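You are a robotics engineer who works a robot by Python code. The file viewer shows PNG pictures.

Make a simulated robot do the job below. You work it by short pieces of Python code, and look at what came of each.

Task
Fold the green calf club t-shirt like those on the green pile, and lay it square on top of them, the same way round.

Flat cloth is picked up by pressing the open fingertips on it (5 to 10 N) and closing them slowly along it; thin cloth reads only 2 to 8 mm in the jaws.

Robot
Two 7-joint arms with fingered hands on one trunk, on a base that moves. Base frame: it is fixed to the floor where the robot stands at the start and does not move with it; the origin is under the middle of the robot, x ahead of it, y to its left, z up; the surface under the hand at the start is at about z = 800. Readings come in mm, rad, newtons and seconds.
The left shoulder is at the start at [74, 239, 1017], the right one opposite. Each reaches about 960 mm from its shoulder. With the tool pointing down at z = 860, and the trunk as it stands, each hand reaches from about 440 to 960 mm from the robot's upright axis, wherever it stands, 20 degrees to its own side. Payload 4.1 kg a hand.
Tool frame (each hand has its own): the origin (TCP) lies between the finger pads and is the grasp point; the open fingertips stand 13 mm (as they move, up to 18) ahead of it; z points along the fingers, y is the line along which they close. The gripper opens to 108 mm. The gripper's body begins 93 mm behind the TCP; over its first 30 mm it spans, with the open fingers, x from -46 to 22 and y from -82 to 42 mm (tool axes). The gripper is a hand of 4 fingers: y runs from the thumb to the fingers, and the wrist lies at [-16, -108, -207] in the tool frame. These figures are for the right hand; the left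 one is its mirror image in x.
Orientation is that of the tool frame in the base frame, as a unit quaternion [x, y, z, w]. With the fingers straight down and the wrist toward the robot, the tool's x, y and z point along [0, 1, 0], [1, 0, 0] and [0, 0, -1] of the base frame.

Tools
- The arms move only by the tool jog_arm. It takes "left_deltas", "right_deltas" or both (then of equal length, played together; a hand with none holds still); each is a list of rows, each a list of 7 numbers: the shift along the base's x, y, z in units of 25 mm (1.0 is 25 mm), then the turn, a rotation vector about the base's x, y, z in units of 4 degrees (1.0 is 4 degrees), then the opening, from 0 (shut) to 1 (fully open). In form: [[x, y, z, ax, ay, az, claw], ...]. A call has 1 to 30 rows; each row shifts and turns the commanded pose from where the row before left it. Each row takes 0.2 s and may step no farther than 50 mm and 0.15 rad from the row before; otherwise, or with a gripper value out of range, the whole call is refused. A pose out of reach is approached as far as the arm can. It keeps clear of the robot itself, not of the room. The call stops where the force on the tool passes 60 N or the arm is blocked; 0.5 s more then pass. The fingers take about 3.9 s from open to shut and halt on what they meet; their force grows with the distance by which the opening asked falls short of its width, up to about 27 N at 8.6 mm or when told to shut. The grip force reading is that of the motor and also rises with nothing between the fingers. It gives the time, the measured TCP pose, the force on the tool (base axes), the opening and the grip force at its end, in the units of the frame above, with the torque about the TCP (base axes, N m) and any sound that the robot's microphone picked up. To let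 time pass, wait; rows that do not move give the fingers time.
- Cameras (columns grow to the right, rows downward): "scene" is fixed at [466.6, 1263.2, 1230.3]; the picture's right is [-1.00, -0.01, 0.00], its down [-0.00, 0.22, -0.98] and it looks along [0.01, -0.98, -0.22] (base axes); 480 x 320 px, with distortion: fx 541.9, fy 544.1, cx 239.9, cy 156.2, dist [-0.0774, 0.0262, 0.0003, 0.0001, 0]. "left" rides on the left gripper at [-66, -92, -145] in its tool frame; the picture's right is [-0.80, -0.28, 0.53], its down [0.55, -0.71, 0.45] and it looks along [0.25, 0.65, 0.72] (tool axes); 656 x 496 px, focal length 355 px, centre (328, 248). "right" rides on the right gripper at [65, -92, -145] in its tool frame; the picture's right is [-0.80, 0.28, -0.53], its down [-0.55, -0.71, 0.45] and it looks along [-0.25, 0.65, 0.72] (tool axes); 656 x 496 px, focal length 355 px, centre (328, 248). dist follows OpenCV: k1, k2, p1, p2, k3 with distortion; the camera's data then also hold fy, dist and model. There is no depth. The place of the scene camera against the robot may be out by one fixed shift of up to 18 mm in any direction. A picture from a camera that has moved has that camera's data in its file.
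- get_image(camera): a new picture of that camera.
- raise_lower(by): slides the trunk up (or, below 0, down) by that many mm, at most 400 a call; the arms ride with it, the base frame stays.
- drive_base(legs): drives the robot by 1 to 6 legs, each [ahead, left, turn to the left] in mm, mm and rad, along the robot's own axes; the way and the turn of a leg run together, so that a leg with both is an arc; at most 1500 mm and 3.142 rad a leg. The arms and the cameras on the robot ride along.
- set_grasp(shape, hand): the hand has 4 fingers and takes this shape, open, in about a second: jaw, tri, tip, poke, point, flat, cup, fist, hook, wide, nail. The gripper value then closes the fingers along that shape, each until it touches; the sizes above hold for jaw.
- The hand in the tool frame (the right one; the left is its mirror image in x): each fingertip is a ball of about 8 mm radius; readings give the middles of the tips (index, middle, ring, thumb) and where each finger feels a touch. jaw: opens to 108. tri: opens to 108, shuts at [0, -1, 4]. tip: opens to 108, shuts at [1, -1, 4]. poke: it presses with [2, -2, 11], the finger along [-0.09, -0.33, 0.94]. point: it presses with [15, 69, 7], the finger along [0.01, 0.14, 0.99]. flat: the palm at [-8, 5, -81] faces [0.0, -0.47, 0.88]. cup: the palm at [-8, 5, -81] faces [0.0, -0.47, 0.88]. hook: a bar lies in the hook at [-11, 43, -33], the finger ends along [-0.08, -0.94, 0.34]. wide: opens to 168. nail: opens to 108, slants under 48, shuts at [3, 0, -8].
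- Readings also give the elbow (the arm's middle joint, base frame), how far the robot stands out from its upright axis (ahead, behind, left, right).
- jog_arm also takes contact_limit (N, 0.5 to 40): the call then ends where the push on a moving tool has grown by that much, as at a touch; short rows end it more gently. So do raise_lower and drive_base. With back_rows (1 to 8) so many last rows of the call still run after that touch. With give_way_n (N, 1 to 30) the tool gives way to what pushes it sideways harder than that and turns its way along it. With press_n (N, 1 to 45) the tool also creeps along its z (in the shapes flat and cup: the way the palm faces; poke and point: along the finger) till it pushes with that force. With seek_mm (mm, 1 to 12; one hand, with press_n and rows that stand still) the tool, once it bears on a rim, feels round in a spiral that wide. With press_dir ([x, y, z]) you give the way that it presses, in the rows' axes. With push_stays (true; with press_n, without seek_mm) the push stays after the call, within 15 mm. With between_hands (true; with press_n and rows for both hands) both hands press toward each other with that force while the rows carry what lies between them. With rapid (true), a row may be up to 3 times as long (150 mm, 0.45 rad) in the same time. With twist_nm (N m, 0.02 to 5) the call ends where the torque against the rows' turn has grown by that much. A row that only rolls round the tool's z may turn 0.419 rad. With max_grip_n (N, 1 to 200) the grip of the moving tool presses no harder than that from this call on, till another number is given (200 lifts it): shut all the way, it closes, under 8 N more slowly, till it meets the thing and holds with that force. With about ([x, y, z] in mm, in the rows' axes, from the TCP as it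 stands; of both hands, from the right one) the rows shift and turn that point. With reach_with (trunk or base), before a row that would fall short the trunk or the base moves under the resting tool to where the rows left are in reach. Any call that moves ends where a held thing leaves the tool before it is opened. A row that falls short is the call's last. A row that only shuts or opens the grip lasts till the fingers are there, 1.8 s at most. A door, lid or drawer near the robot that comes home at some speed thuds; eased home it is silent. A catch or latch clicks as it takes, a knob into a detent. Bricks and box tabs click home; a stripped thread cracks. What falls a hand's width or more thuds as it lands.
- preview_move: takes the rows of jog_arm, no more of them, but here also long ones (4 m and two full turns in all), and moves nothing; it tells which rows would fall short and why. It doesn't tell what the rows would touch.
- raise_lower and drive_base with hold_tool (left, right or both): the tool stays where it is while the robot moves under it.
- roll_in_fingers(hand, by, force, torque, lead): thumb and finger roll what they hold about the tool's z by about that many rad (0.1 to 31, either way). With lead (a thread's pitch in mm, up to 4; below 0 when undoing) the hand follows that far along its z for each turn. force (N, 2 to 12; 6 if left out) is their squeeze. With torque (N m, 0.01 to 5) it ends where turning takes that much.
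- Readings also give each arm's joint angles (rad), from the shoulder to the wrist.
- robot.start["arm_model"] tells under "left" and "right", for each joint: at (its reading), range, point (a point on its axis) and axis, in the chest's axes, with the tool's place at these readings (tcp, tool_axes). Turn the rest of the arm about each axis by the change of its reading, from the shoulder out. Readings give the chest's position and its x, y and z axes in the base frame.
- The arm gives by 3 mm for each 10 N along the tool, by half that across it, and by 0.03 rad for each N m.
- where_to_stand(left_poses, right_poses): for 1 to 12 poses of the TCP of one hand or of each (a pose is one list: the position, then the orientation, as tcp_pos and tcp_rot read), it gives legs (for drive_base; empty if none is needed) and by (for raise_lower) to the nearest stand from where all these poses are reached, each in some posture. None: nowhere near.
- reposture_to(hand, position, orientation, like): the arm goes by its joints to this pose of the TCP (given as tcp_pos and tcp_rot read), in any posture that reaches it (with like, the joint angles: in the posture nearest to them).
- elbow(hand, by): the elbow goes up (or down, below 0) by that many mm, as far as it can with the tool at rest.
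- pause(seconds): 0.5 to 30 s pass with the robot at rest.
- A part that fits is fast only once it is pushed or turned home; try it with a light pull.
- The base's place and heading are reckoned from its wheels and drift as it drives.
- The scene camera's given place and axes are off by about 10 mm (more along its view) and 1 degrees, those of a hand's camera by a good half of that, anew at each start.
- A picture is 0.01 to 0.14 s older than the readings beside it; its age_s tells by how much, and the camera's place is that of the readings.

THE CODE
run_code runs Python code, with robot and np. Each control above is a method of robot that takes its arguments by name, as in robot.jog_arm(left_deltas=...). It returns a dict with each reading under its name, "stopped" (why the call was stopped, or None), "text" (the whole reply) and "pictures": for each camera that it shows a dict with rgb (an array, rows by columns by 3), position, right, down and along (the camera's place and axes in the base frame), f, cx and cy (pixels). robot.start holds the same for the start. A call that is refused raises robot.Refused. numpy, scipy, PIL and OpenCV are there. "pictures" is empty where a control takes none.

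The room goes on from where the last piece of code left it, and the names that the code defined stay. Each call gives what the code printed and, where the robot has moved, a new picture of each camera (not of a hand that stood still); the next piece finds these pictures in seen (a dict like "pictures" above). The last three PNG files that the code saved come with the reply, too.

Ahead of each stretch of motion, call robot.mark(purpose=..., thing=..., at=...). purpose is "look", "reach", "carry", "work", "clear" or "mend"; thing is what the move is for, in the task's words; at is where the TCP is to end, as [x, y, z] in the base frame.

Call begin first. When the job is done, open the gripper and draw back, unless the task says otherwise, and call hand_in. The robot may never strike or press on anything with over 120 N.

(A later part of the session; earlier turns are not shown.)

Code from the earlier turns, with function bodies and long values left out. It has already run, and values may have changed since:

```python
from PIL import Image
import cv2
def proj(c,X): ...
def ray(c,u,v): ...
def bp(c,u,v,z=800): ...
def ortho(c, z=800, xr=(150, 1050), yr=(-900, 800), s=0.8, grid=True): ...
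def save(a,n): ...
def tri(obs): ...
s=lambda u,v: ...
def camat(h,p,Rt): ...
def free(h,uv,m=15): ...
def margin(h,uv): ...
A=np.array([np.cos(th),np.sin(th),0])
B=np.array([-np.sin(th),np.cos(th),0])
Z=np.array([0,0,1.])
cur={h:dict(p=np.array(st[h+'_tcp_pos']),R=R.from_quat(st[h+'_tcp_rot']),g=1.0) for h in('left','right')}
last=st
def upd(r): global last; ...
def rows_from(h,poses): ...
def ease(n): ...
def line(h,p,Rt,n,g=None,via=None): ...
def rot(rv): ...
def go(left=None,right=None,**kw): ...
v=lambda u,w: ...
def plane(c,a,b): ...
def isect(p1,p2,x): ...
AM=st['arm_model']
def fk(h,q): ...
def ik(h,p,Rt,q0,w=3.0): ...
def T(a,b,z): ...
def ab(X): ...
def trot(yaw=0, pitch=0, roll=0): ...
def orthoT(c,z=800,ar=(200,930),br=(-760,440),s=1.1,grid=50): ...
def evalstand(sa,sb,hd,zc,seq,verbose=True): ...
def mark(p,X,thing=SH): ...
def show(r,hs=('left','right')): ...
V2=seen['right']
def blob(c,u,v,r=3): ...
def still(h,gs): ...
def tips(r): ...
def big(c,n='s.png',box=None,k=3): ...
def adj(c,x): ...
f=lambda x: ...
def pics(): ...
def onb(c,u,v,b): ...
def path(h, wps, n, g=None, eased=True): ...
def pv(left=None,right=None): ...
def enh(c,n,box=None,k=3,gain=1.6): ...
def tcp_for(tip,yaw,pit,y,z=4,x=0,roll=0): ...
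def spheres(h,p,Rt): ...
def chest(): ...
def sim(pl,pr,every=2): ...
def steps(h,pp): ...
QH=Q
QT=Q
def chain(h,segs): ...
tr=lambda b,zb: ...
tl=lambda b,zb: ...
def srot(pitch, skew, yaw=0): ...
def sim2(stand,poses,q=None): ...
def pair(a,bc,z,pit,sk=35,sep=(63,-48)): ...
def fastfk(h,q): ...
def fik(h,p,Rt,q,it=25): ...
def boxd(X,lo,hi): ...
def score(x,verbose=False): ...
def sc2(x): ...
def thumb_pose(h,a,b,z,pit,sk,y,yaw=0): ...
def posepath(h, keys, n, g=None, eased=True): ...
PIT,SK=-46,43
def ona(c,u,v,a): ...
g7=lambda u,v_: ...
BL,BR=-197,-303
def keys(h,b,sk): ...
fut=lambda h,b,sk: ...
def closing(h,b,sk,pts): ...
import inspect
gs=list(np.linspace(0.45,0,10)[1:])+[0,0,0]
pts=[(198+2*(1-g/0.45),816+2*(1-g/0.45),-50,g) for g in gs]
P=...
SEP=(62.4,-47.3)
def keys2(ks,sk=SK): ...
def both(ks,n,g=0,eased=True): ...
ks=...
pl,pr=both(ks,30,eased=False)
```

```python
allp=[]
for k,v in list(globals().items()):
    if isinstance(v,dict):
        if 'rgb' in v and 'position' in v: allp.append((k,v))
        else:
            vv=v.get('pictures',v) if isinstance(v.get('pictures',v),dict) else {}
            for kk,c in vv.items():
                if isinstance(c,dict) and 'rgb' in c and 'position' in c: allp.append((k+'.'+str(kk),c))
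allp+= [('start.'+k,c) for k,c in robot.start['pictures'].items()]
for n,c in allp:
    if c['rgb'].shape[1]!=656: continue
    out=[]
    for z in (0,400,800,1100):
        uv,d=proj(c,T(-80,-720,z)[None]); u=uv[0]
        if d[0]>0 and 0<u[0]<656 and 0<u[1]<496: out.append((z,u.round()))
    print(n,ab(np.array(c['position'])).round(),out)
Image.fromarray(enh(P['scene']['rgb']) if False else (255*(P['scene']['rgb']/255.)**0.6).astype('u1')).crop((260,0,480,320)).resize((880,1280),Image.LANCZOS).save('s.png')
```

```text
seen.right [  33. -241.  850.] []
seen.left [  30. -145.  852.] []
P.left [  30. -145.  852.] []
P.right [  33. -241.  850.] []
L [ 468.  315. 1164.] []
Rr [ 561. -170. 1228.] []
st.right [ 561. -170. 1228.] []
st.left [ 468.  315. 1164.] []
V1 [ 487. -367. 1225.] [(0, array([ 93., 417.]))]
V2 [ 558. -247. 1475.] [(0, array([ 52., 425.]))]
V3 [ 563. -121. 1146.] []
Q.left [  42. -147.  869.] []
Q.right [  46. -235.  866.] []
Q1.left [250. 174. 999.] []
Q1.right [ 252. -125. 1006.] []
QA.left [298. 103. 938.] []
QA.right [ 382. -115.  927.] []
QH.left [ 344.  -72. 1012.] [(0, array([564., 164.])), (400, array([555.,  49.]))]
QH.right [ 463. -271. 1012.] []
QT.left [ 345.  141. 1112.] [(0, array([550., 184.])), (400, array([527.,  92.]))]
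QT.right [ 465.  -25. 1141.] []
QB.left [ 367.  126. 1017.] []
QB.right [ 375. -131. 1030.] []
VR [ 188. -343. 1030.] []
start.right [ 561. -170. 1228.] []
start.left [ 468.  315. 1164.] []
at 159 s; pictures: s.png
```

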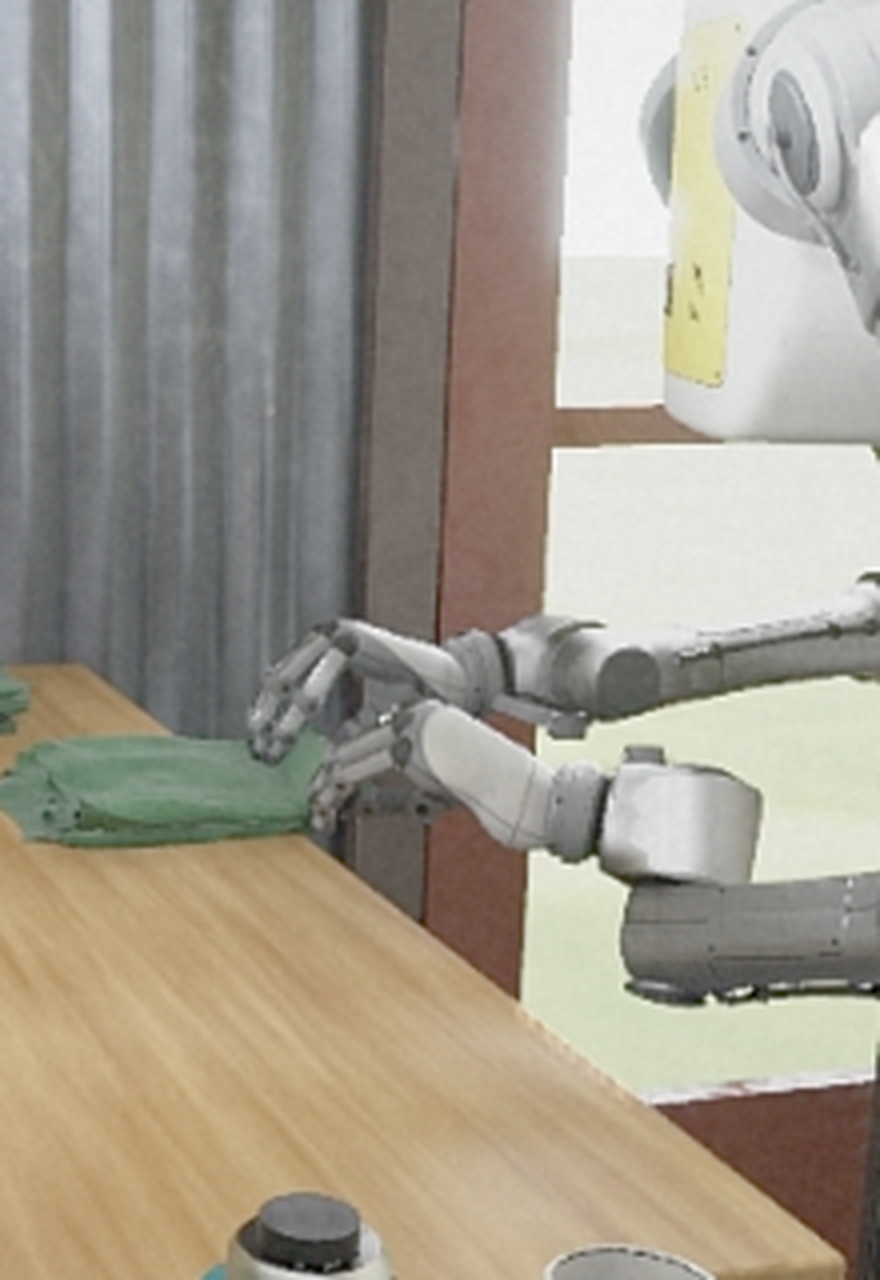

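```python
def gam(c,g=0.55): return (255*(c['rgb']/255.)**g).astype('u1')
Image.fromarray(gam(QT['left'])).resize((1312,992),Image.LANCZOS).save('a.png')
Image.fromarray(gam(QH['left'])).resize((1312,992),Image.LANCZOS).save('b.png')
Image.fromarray(gam(V2)).resize((1312,992),Image.LANCZOS).save('c.png')
```

```text
at 159 s; pictures: a.png, b.png, c.png
```

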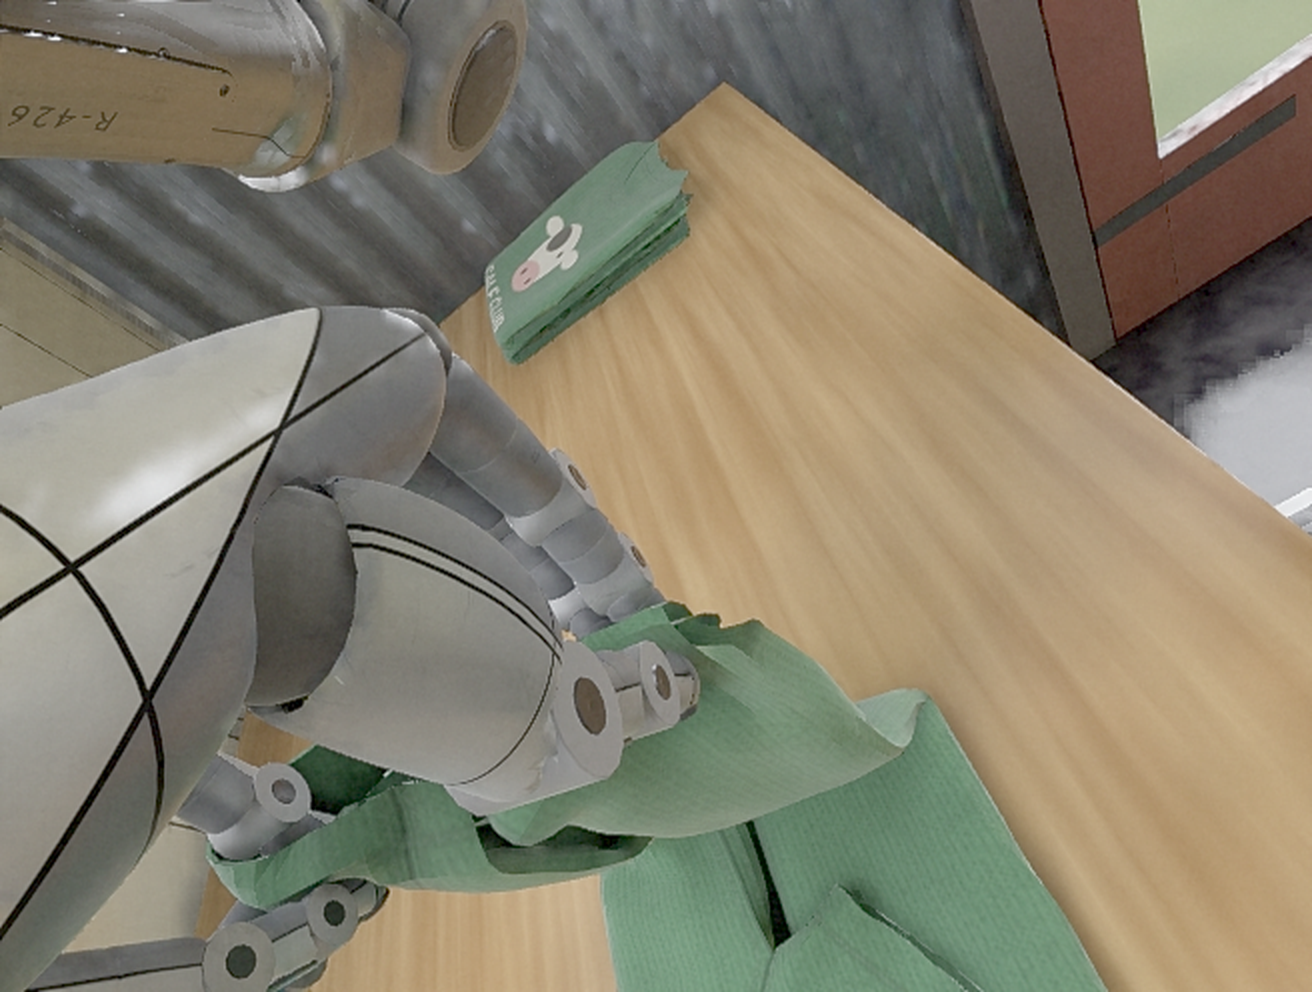

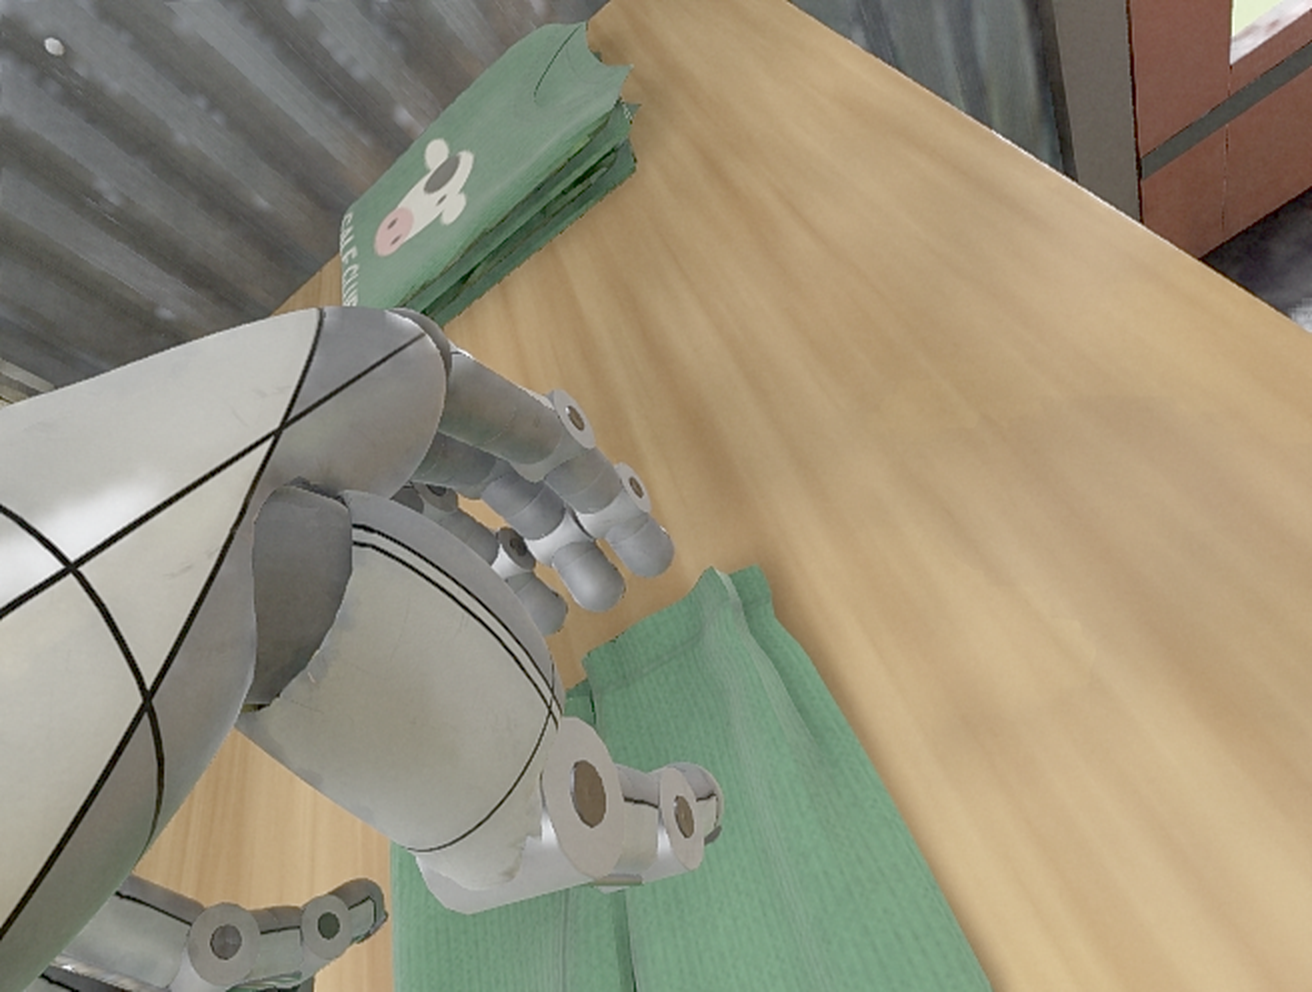

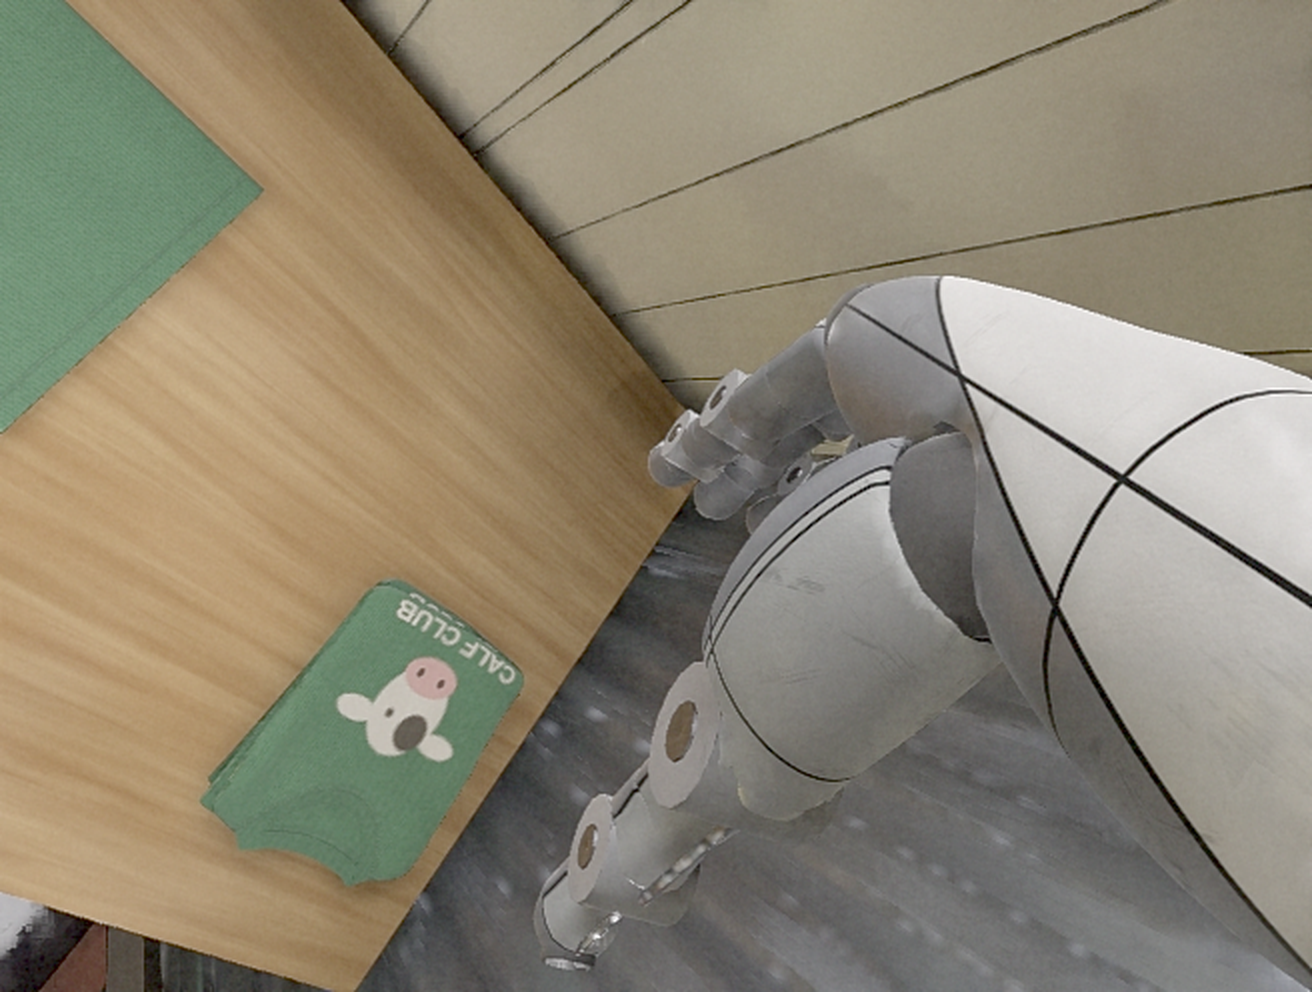

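```python
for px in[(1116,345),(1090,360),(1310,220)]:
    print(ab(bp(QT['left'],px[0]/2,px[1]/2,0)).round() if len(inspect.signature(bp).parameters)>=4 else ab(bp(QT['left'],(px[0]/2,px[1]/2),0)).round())
```

```text
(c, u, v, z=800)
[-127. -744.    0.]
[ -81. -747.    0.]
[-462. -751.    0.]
at 159 s; pictures: none, as the robot has not moved
```

```python
ks=[(232,-258,890,-43),(300,-258,970,-34),(375,-258,1042,-25),(415,-262,1088,-20)]
pl,pr=both(ks,22)
print(steps('left',pl),steps('right',pr)); sim(pl,pr,4)
if pv(pl,pr):
    mark('carry',T(535,-634,865))
    r=go(pl,pr); tips(r)
    P=pics(); big(P['left'],'l.png',k=2); big(P['right'],'r.png',k=2); big(P['scene'],'s.png',(140,20,460,260),k=4)
```

```text
(np.float64(19.6), np.float64(0.029)) (np.float64(19.6), np.float64(0.029))
0 l [ 207. -196.  833.] e0 m0.50 el[  8. 280. 920.] r [ 206. -305.  834.] e0 m0.39 el[-348. -263.  946.] gap 41 (np.int64(8), np.int64(8))
4 l [ 227. -196.  881.] e0 m0.54 el[ 26. 288. 923.] r [ 227. -305.  881.] e0 m0.25 el[-326. -273.  931.] gap 40 (np.int64(8), np.int64(8))
8 l [ 269. -196.  938.] e0 m0.33 el[ 41. 279. 919.] r [ 269. -305.  938.] e0 m0.13 el[-248. -343.  896.] gap 40 (np.int64(8), np.int64(8))
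12 l [ 323. -196.  993.] e0 m0.15 el[ 97. 252. 913.] r [ 323. -305.  993.] e0 m0.09 el[-111. -404.  888.] gap 40 (np.int64(8), np.int64(8))
16 l [ 375. -196. 1042.] e0 m0.05 el[169. 221. 922.] r [ 375. -305. 1042.] e0 m0.15 el[   7. -427.  920.] gap 40 (np.int64(8), np.int64(8))
20 l [ 409. -199. 1081.] e0 m0.02 el[221. 189. 936.] r [ 409. -308. 1081.] e0 m0.22 el[  78. -453.  965.] gap 40 (np.int64(8), np.int64(8))
21 l [ 415. -200. 1088.] e0 m0.02 el[228. 183. 939.] r [ 415. -309. 1088.] e0 m0.23 el[  89. -461.  976.] gap 40 (np.int64(8), np.int64(8))
every row is in reach
left fingertips at the last pose, as now bent (base frame): [[454.0, -110.0, 1092.0], [453.0, -92.0, 1077.0], [449.0, -79.0, 1070.0], [441.0, -106.0, 1082.0]]
right fingertips at the last pose, as now bent (base frame): [[477.0, -198.0, 1085.0], [483.0, -212.0, 1086.0], [483.0, -234.0, 1088.0], [462.0, -211.0, 1079.0]]
t 164.2 stopped: None base [-90.4, -108.3, -0.142] chest [-87.4, -108.4, 1264.4]
  left ab [ 415.9 -199.1 1087.7] ypr [  0.1 -19.7 -42.9] F [1.8, 0.7, -2.6] open 0.0 grip 27.1 elb [212. 161. 923.] q [0.3, 0.354, -0.642, 2.513, -0.199, -1.482, 1.36]
  right ab [ 415.9 -309.2 1087.6] ypr [  0.1 -20.1  -0.3] F [-0.4, 0.9, -1.0] open 0.0 grip 27.1 elb [  91. -458.  974.] q [0.63, 0.209, -0.639, 2.297, 0.072, -1.737, 0.609]
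   left_fingertips [[-10.1, 4.5, 5.1], [13.6, 0.2, 3.8], [27.9, -2.0, -1.1], [-1.1, -9.4, 3.8]]
   right_fingertips [[8.4, 2.4, 4.1], [-7.0, 5.0, 5.4], [-27.5, 3.5, 0.8], [-0.4, -15.9, 5.7]]
at 164 s; pictures: scene, right, left, l.png, r.png, s.png
```

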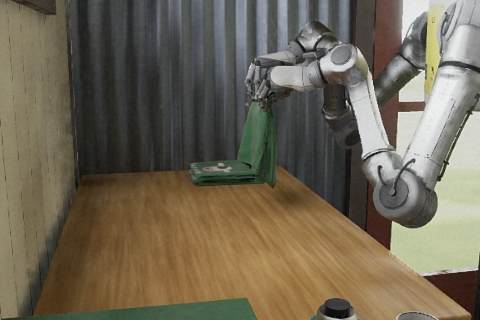

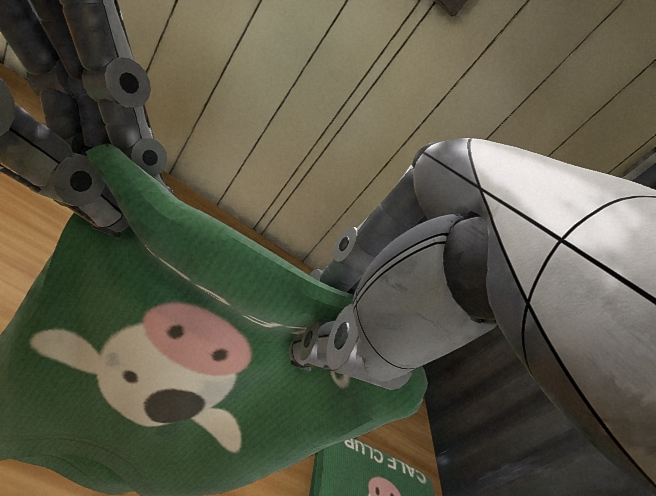

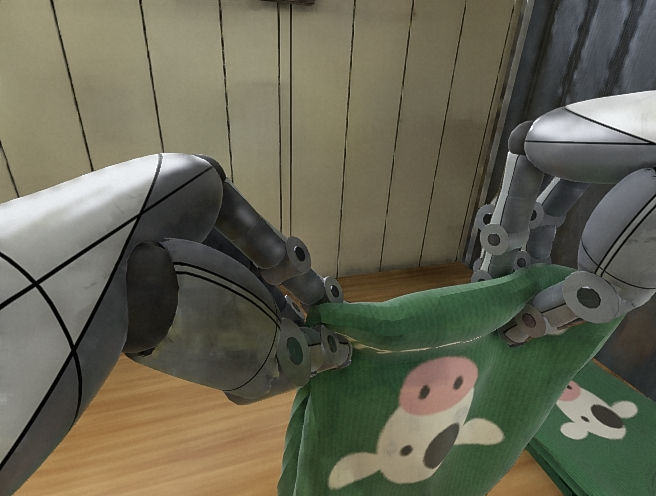

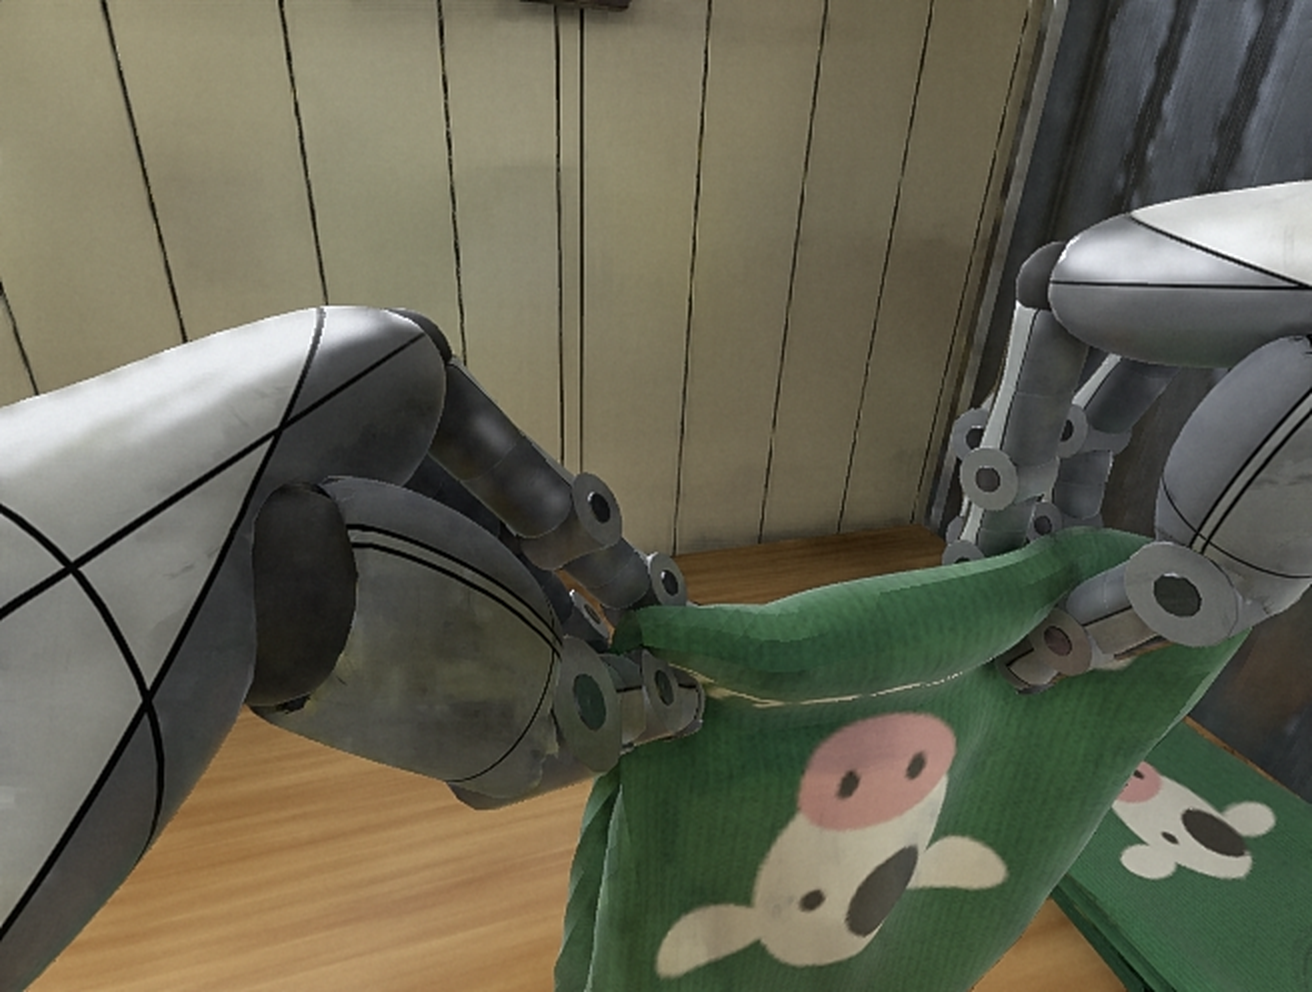

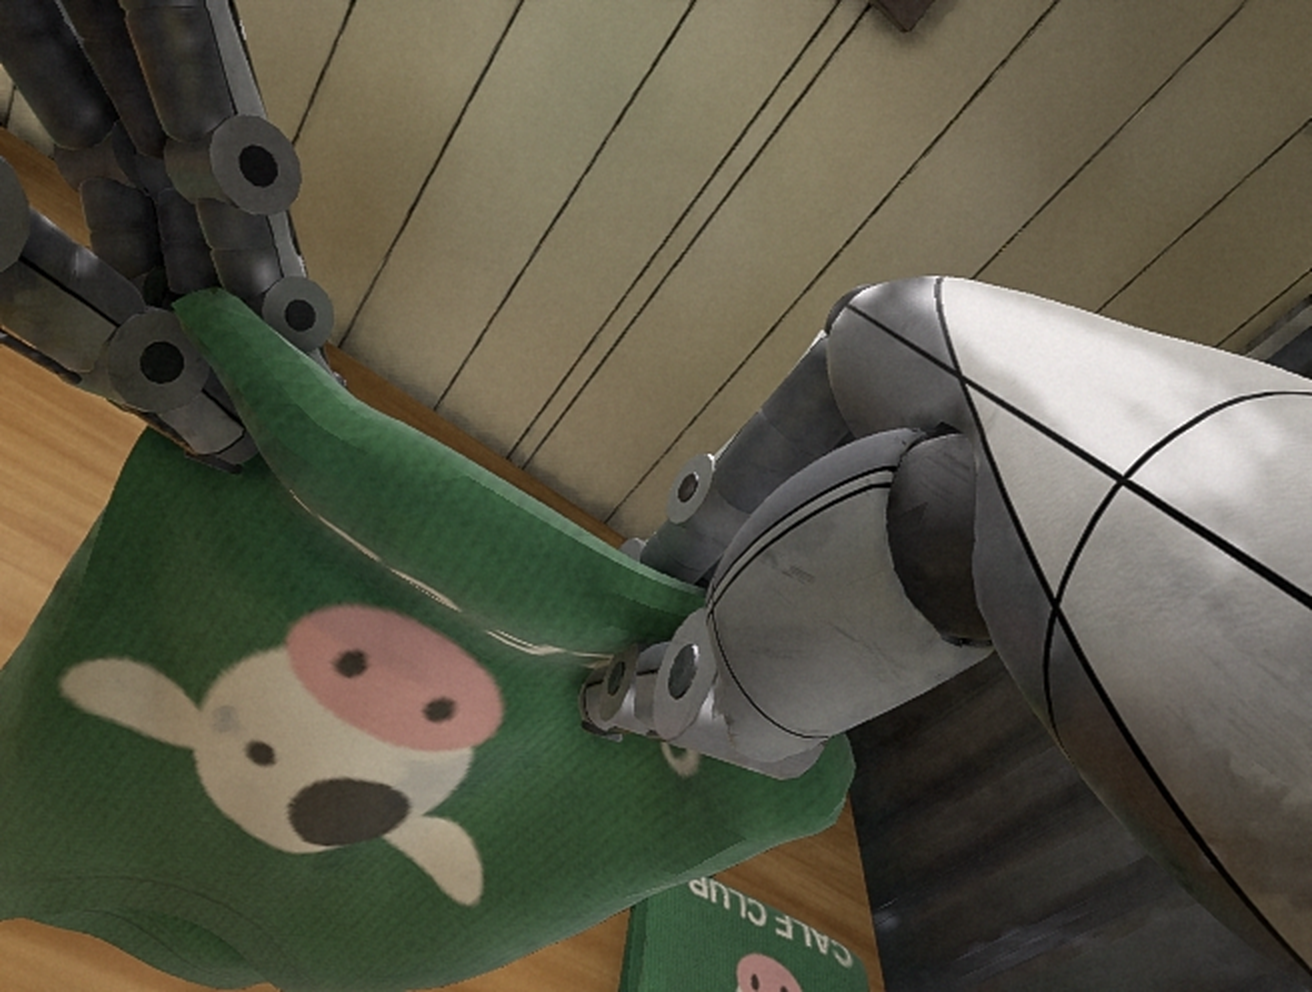

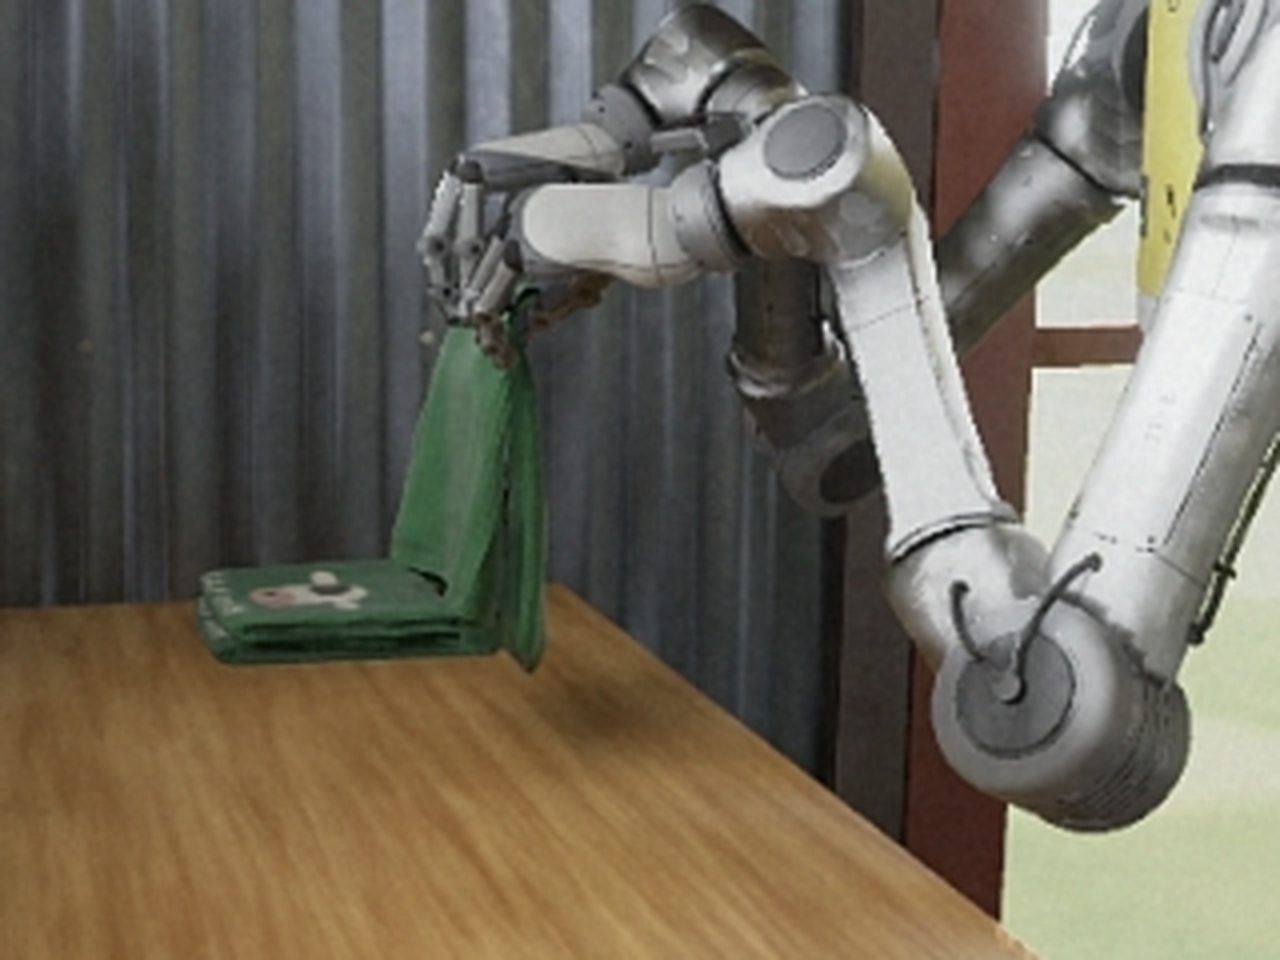

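```python
HG=P
for n,l,r_ in[('nos1',(848,784),(351,663)),('nos2',(916,765),(438,709)),('eye',(812,900),(260,753)),('earL',(660,965),(60,685)),('earR',(1005,875),(477,900))]:
    o=tri([(P['left'],l[0]/2,l[1]/2),(P['right'],r_[0]/2,r_[1]/2)])
    print(n,o if not isinstance(o,np.ndarray) else ab(o).round())
```

```text
nos1 (array([ 440.31280727, -155.06443697, 1048.4960375 ]), [np.float64(2.2), np.float64(2.2)])
nos2 (array([ 446.82398397, -177.5287714 , 1047.42600464]), [np.float64(2.2), np.float64(2.2)])
eye (array([ 437.43080017, -150.55051533, 1004.45721537]), [np.float64(2.2), np.float64(2.2)])
earL (array([ 424.76969995, -104.71300672,  998.13148464]), [np.float64(1.4), np.float64(1.4)])
earR (array([ 452.18215997, -223.1478598 ,  989.70612445]), [np.float64(2.5), np.float64(2.5)])
at 164 s; pictures: none, as the robot has not moved
```

```python
for X in([440.3,-155.1,1048.5],[446.8,-177.5,1047.4],[437.4,-150.6,1004.5],[424.8,-104.7,998.1],[452.2,-223.1,989.7]): print(ab(np.array(X)).round())
S=P['scene']
def sp(x,y): return 140+x/4,20+y/4
for n,px,b in[('collar tip near',(530,672),-205),('collar tip near',(530,672),-225),('hem near corner',(490,640),-175),('hem far corner',(392,555),-350),('near edge mid',(545,500),-180),('pinch',(505,340),-199)]:
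    print(n,b,onb(S,*sp(*px),b).round())
# print plane views
def vplane(c,a,br=(-400,-120),zr=(830,1130),s=3):
    b=np.arange(br[1],br[0],-1/s); z=np.arange(zr[1],zr[0],-1/s); Bb,Zz=np.meshgrid(b,z); W=a*A+Bb[...,None]*B+Zz[...,None]*Z
    uv,d=proj(c,W); uv[d<1]=-10
    o=cv2.remap(gam(c,0.7),uv[...,0].astype('f4'),uv[...,1].astype('f4'),cv2.INTER_CUBIC)
    for zz in range(850,zr[1],50): r=int((zr[1]-zz)*s); o[r,::5]=(255,255,0); cv2.putText(o,str(zz),(2,r-2),0,0.5,(255,255,255),1)
    for bb in range(int(np.ceil((br[0]+1)/50))*50,br[1],50): q=int((br[1]-bb)*s); o[::5,q]=(255,255,0); cv2.putText(o,str(bb),(q+2,14),0,0.5,(255,255,255),1)
    return o
Image.fromarray(np.hstack([vplane(P['left'],393),vplane(P['right'],393)])).save('a.png')
Image.fromarray(np.hstack([orthoT(c,835,(290,600),(-730,-440),2.0) for c in (V2,P['left'],P['right'])])).save('b.png')
Image.fromarray(gam(S,0.7)).crop((180,80,320,210)).resize((1120,1040),Image.LANCZOS).save('c.png')
```

```text
[ 394. -250. 1048.]
[ 395. -273. 1047.]
[ 392. -245. 1004.]
[ 390. -198.  998.]
[ 390. -319.  990.]
collar tip near -205 [ 388. -205.  862.]
collar tip near -225 [ 382. -225.  857.]
hem near corner -175 [ 423. -175.  892.]
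hem far corner -350 [ 450. -350.  913.]
near edge mid -180 [ 387. -180.  980.]
pinch -199 [ 410. -199. 1079.]
at 164 s; pictures: a.png, b.png, c.png
```

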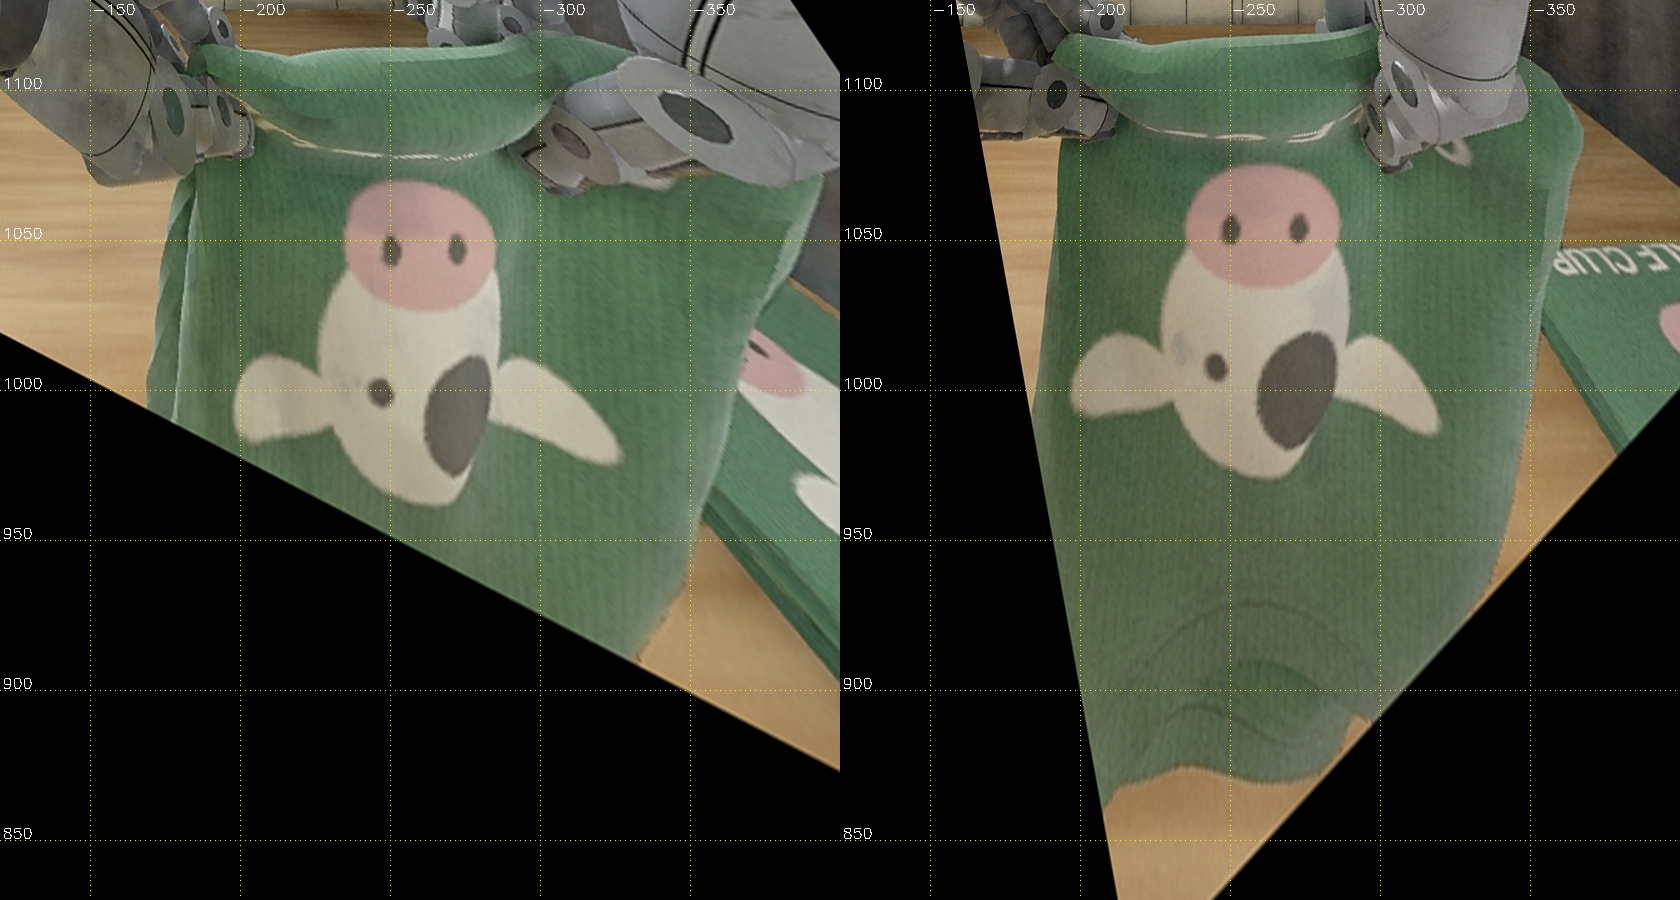

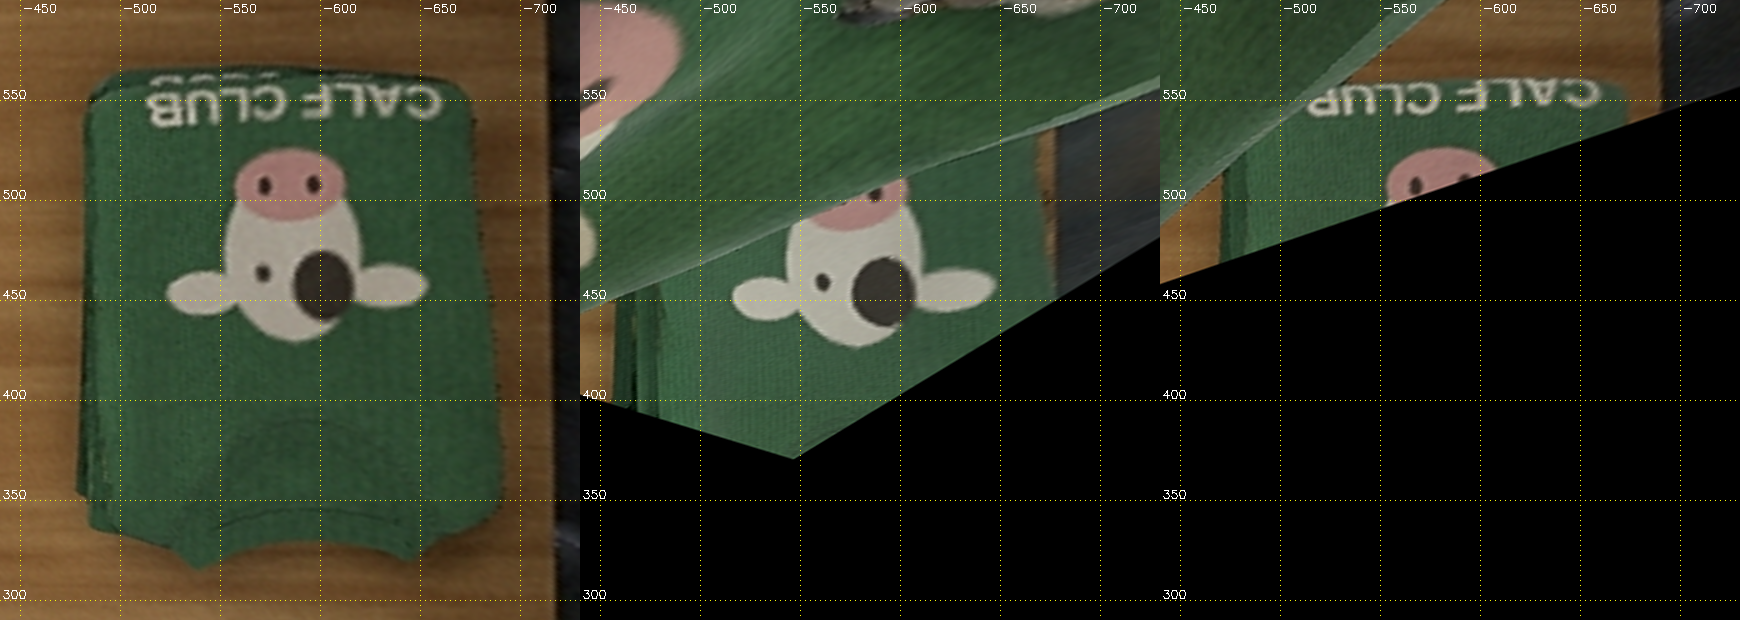

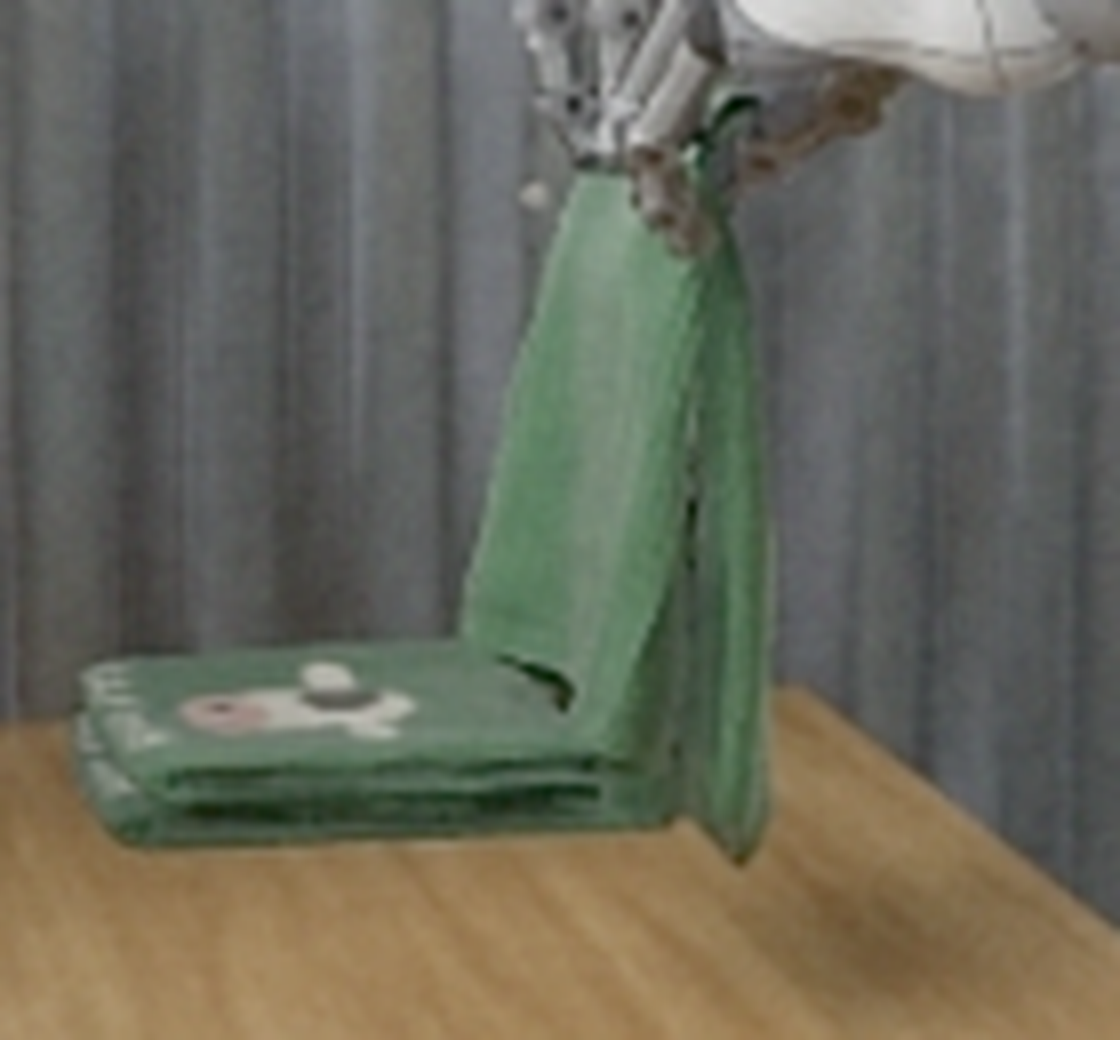

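```python
print(np.array(AM['right']['range']).round(2).tolist())
def sim2(pl,pr,dz=0,every=2,dab=(0,0)):
    c,Rc=chest(); c=c+Z*dz+A*dab[0]+B*dab[1]; q={h:np.array(last[h+'_joint angles']) for h in cur}
    for i in range(len(pl)):
        out=[]
        for h,pp in(('left',pl),('right',pr)):
            p,Rt=pp[i][:2]
            q[h],e,m=ik(h,Rc.inv().apply(p-c),Rc.inv()*Rt,q[h]); J=Rc.apply(np.array(fk(h,q[h])[2]))+c
            out.append('%s e%.0f m%.2f q4 %.2f q6 %.2f el%s'%(h[0],e,m,q[h][3],q[h][5],ab(J[3]).round())+(' w%s'%ab(J[5]).round() if h=='right' else ''))
        if i%every==0 or i==len(pl)-1: print(i,ab(pr[i][0]).round(),*out)
ks=[(400,-400,1088,-17),(345,-560,1075,-8),(322,-596,1032,0),(350,-594,1010,3),(440,-589,935,12),(525,-583,862,25)]
pl,pr=both(ks,30,eased=False)
for dz in(0,80,150):
    print('dz',dz); sim2(pl,pr,dz,3)
```

```text
[[-1.15, 2.97], [-0.4, 2.57], [-2.57, 2.57], [0.03, 2.51], [-2.86, 2.86], [-2.01, 2.01], [-3.0, 3.0]]
dz 0
0 [ 415. -331. 1088.] l e0 m0.05 q4 2.46 q6 -1.49 el[216. 138. 923.] r e0 m0.22 q4 2.30 q6 -1.71 el[  85. -481.  979.] w[ 244. -346. 1246.]
3 [ 408. -396. 1088.] l e0 m0.19 q4 2.33 q6 -1.52 el[222.  75. 926.] r e0 m0.19 q4 2.32 q6 -1.63 el[  55. -547. 1000.] w[ 241. -411. 1251.]
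6 [ 398. -459. 1088.] l e0 m0.33 q4 2.18 q6 -1.54 el[229.  24. 939.] r e0 m0.20 q4 2.31 q6 -1.52 el[  15. -607. 1032.] w[ 236. -475. 1256.]
9 [ 380. -524. 1085.] l e0 m0.39 q4 2.02 q6 -1.57 el[238. -24. 960.] r e0 m0.24 q4 2.27 q6 -1.41 el[ -32. -655. 1073.] w[ 228. -540. 1263.]
12 [ 356. -585. 1079.] l e0 m0.32 q4 1.87 q6 -1.59 el[249. -63. 986.] r e0 m0.30 q4 2.21 q6 -1.30 el[ -80. -686. 1112.] w[ 215. -601. 1265.]
15 [ 330. -632. 1055.] l e0 m0.28 q4 1.73 q6 -1.58 el[ 254.  -89. 1007.] r e0 m0.38 q4 2.13 q6 -1.23 el[-112. -701. 1144.] w[ 208. -649. 1255.]
18 [ 349. -641. 1011.] l e0 m0.35 q4 1.65 q6 -1.48 el[ 274.  -74. 1012.] r e0 m0.52 q4 1.99 q6 -1.25 el[ -80. -698. 1144.] w[ 252. -657. 1223.]
21 [ 398. -639.  970.] l e0 m0.42 q4 1.55 q6 -1.32 el[ 295.  -54. 1019.] r e0 m0.73 q4 1.78 q6 -1.25 el[ -19. -684. 1138.] w[ 319. -655. 1190.]
24 [ 447. -636.  929.] l e0 m0.46 q4 1.40 q6 -1.15 el[ 309.  -46. 1027.] r e0 m0.77 q4 1.51 q6 -1.24 el[  45. -658. 1137.] w[ 388. -652. 1155.]
27 [ 494. -633.  889.] l e0 m0.47 q4 1.18 q6 -0.99 el[ 321.  -52. 1044.] r e0 m0.77 q4 1.10 q6 -1.24 el[ 124. -608. 1144.] w[ 464. -649. 1121.]
29 [ 525. -630.  862.] l e0 m0.45 q4 0.98 q6 -0.87 el[ 326.  -67. 1062.] r e0 m0.52 q4 0.56 q6 -1.19 el[ 199. -528. 1162.] w[ 514. -646. 1095.]
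dz 80
0 [ 415. -331. 1088.] l e0 m0.18 q4 2.33 q6 -1.20 el[157. 179. 985.] r e0 m0.29 q4 2.22 q6 -1.49 el[  26. -477. 1023.] w[ 244. -346. 1246.]
3 [ 408. -396. 1088.] l e0 m0.31 q4 2.21 q6 -1.26 el[171. 117. 983.] r e0 m0.27 q4 2.24 q6 -1.43 el[   3. -531. 1041.] w[ 241. -411. 1251.]
6 [ 398. -459. 1088.] l e0 m0.44 q4 2.07 q6 -1.30 el[184.  63. 991.] r e0 m0.27 q4 2.24 q6 -1.36 el[ -27. -580. 1067.] w[ 236. -475. 1256.]
9 [ 380. -524. 1085.] l e0 m0.41 q4 1.92 q6 -1.36 el[ 199.   11. 1007.] r e0 m0.31 q4 2.21 q6 -1.29 el[ -61. -626. 1102.] w[ 228. -540. 1263.]
12 [ 356. -585. 1079.] l e0 m0.34 q4 1.77 q6 -1.40 el[ 213.  -32. 1030.] r e0 m0.36 q4 2.16 q6 -1.21 el[ -98. -659. 1138.] w[ 215. -601. 1265.]
15 [ 330. -632. 1055.] l e0 m0.28 q4 1.62 q6 -1.40 el[ 221.  -64. 1049.] r e0 m0.44 q4 2.08 q6 -1.16 el[-122. -677. 1169.] w[ 208. -649. 1255.]
18 [ 349. -641. 1011.] l e0 m0.33 q4 1.53 q6 -1.30 el[ 241.  -57. 1057.] r e0 m0.60 q4 1.92 q6 -1.18 el[ -86. -675. 1169.] w[ 252. -657. 1223.]
21 [ 398. -639.  970.] l e0 m0.39 q4 1.40 q6 -1.14 el[ 265.  -46. 1068.] r e0 m0.83 q4 1.68 q6 -1.18 el[ -23. -660. 1164.] w[ 319. -655. 1190.]
24 [ 447. -636.  929.] l e0 m0.41 q4 1.22 q6 -0.97 el[ 281.  -47. 1082.] r e0 m0.85 q4 1.39 q6 -1.16 el[  46. -631. 1166.] w[ 388. -652. 1155.]
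27 [ 494. -633.  889.] l e0 m0.40 q4 0.95 q6 -0.78 el[ 296.  -66. 1107.] r e0 m0.86 q4 0.90 q6 -1.13 el[ 135. -571. 1182.] w[ 464. -649. 1121.]
29 [ 525. -630.  862.] l e0 m0.34 q4 0.65 q6 -0.63 el[ 298. -101. 1137.] r e14 m0.33 q4 0.37 q6 -0.95 el[ 207. -496. 1219.] w[ 496. -637. 1098.]
dz 150
0 [ 415. -331. 1088.] l e0 m0.34 q4 2.18 q6 -0.96 el[ 113.  197. 1048.] r e0 m0.40 q4 2.12 q6 -1.29 el[ -18. -471. 1073.] w[ 244. -346. 1246.]
3 [ 408. -396. 1088.] l e0 m0.45 q4 2.07 q6 -1.03 el[ 129.  138. 1042.] r e0 m0.37 q4 2.14 q6 -1.24 el[ -37. -523. 1092.] w[ 241. -411. 1251.]
6 [ 398. -459. 1088.] l e0 m0.51 q4 1.94 q6 -1.09 el[ 146.   86. 1046.] r e0 m0.37 q4 2.14 q6 -1.18 el[ -60. -570. 1118.] w[ 236. -475. 1256.]
9 [ 380. -524. 1085.] l e0 m0.42 q4 1.80 q6 -1.16 el[ 165.   33. 1059.] r e0 m0.40 q4 2.12 q6 -1.12 el[ -86. -613. 1153.] w[ 228. -540. 1263.]
12 [ 356. -585. 1079.] l e0 m0.34 q4 1.64 q6 -1.22 el[ 182.  -12. 1078.] r e0 m0.44 q4 2.07 q6 -1.05 el[-115. -646. 1188.] w[ 215. -601. 1265.]
15 [ 330. -632. 1055.] l e0 m0.28 q4 1.49 q6 -1.23 el[ 193.  -47. 1097.] r e0 m0.52 q4 1.99 q6 -1.02 el[-131. -665. 1217.] w[ 208. -649. 1255.]
18 [ 349. -641. 1011.] l e0 m0.31 q4 1.37 q6 -1.13 el[ 215.  -47. 1107.] r e0 m0.69 q4 1.82 q6 -1.05 el[ -91. -660. 1212.] w[ 252. -657. 1223.]
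21 [ 398. -639.  970.] l e0 m0.35 q4 1.22 q6 -0.96 el[ 241.  -46. 1121.] r e0 m0.95 q4 1.57 q6 -1.06 el[ -23. -641. 1205.] w[ 319. -655. 1190.]
24 [ 447. -636.  929.] l e0 m0.35 q4 0.99 q6 -0.77 el[ 258.  -59. 1140.] r e0 m0.97 q4 1.23 q6 -1.04 el[  52. -607. 1207.] w[ 388. -652. 1155.]
27 [ 494. -633.  889.] l e0 m0.29 q4 0.61 q6 -0.52 el[ 268. -102. 1179.] r e0 m0.47 q4 0.50 q6 -0.96 el[ 171. -516. 1243.] w[ 463. -649. 1121.]
29 [ 525. -630.  862.] l e17 m0.23 q4 0.36 q6 -0.22 el[ 273. -140. 1221.] r e33 m0.33 q4 0.37 q6 -0.77 el[ 194. -489. 1256.] w[ 471. -624. 1104.]
at 164 s; pictures: none, as the robot has not moved
```

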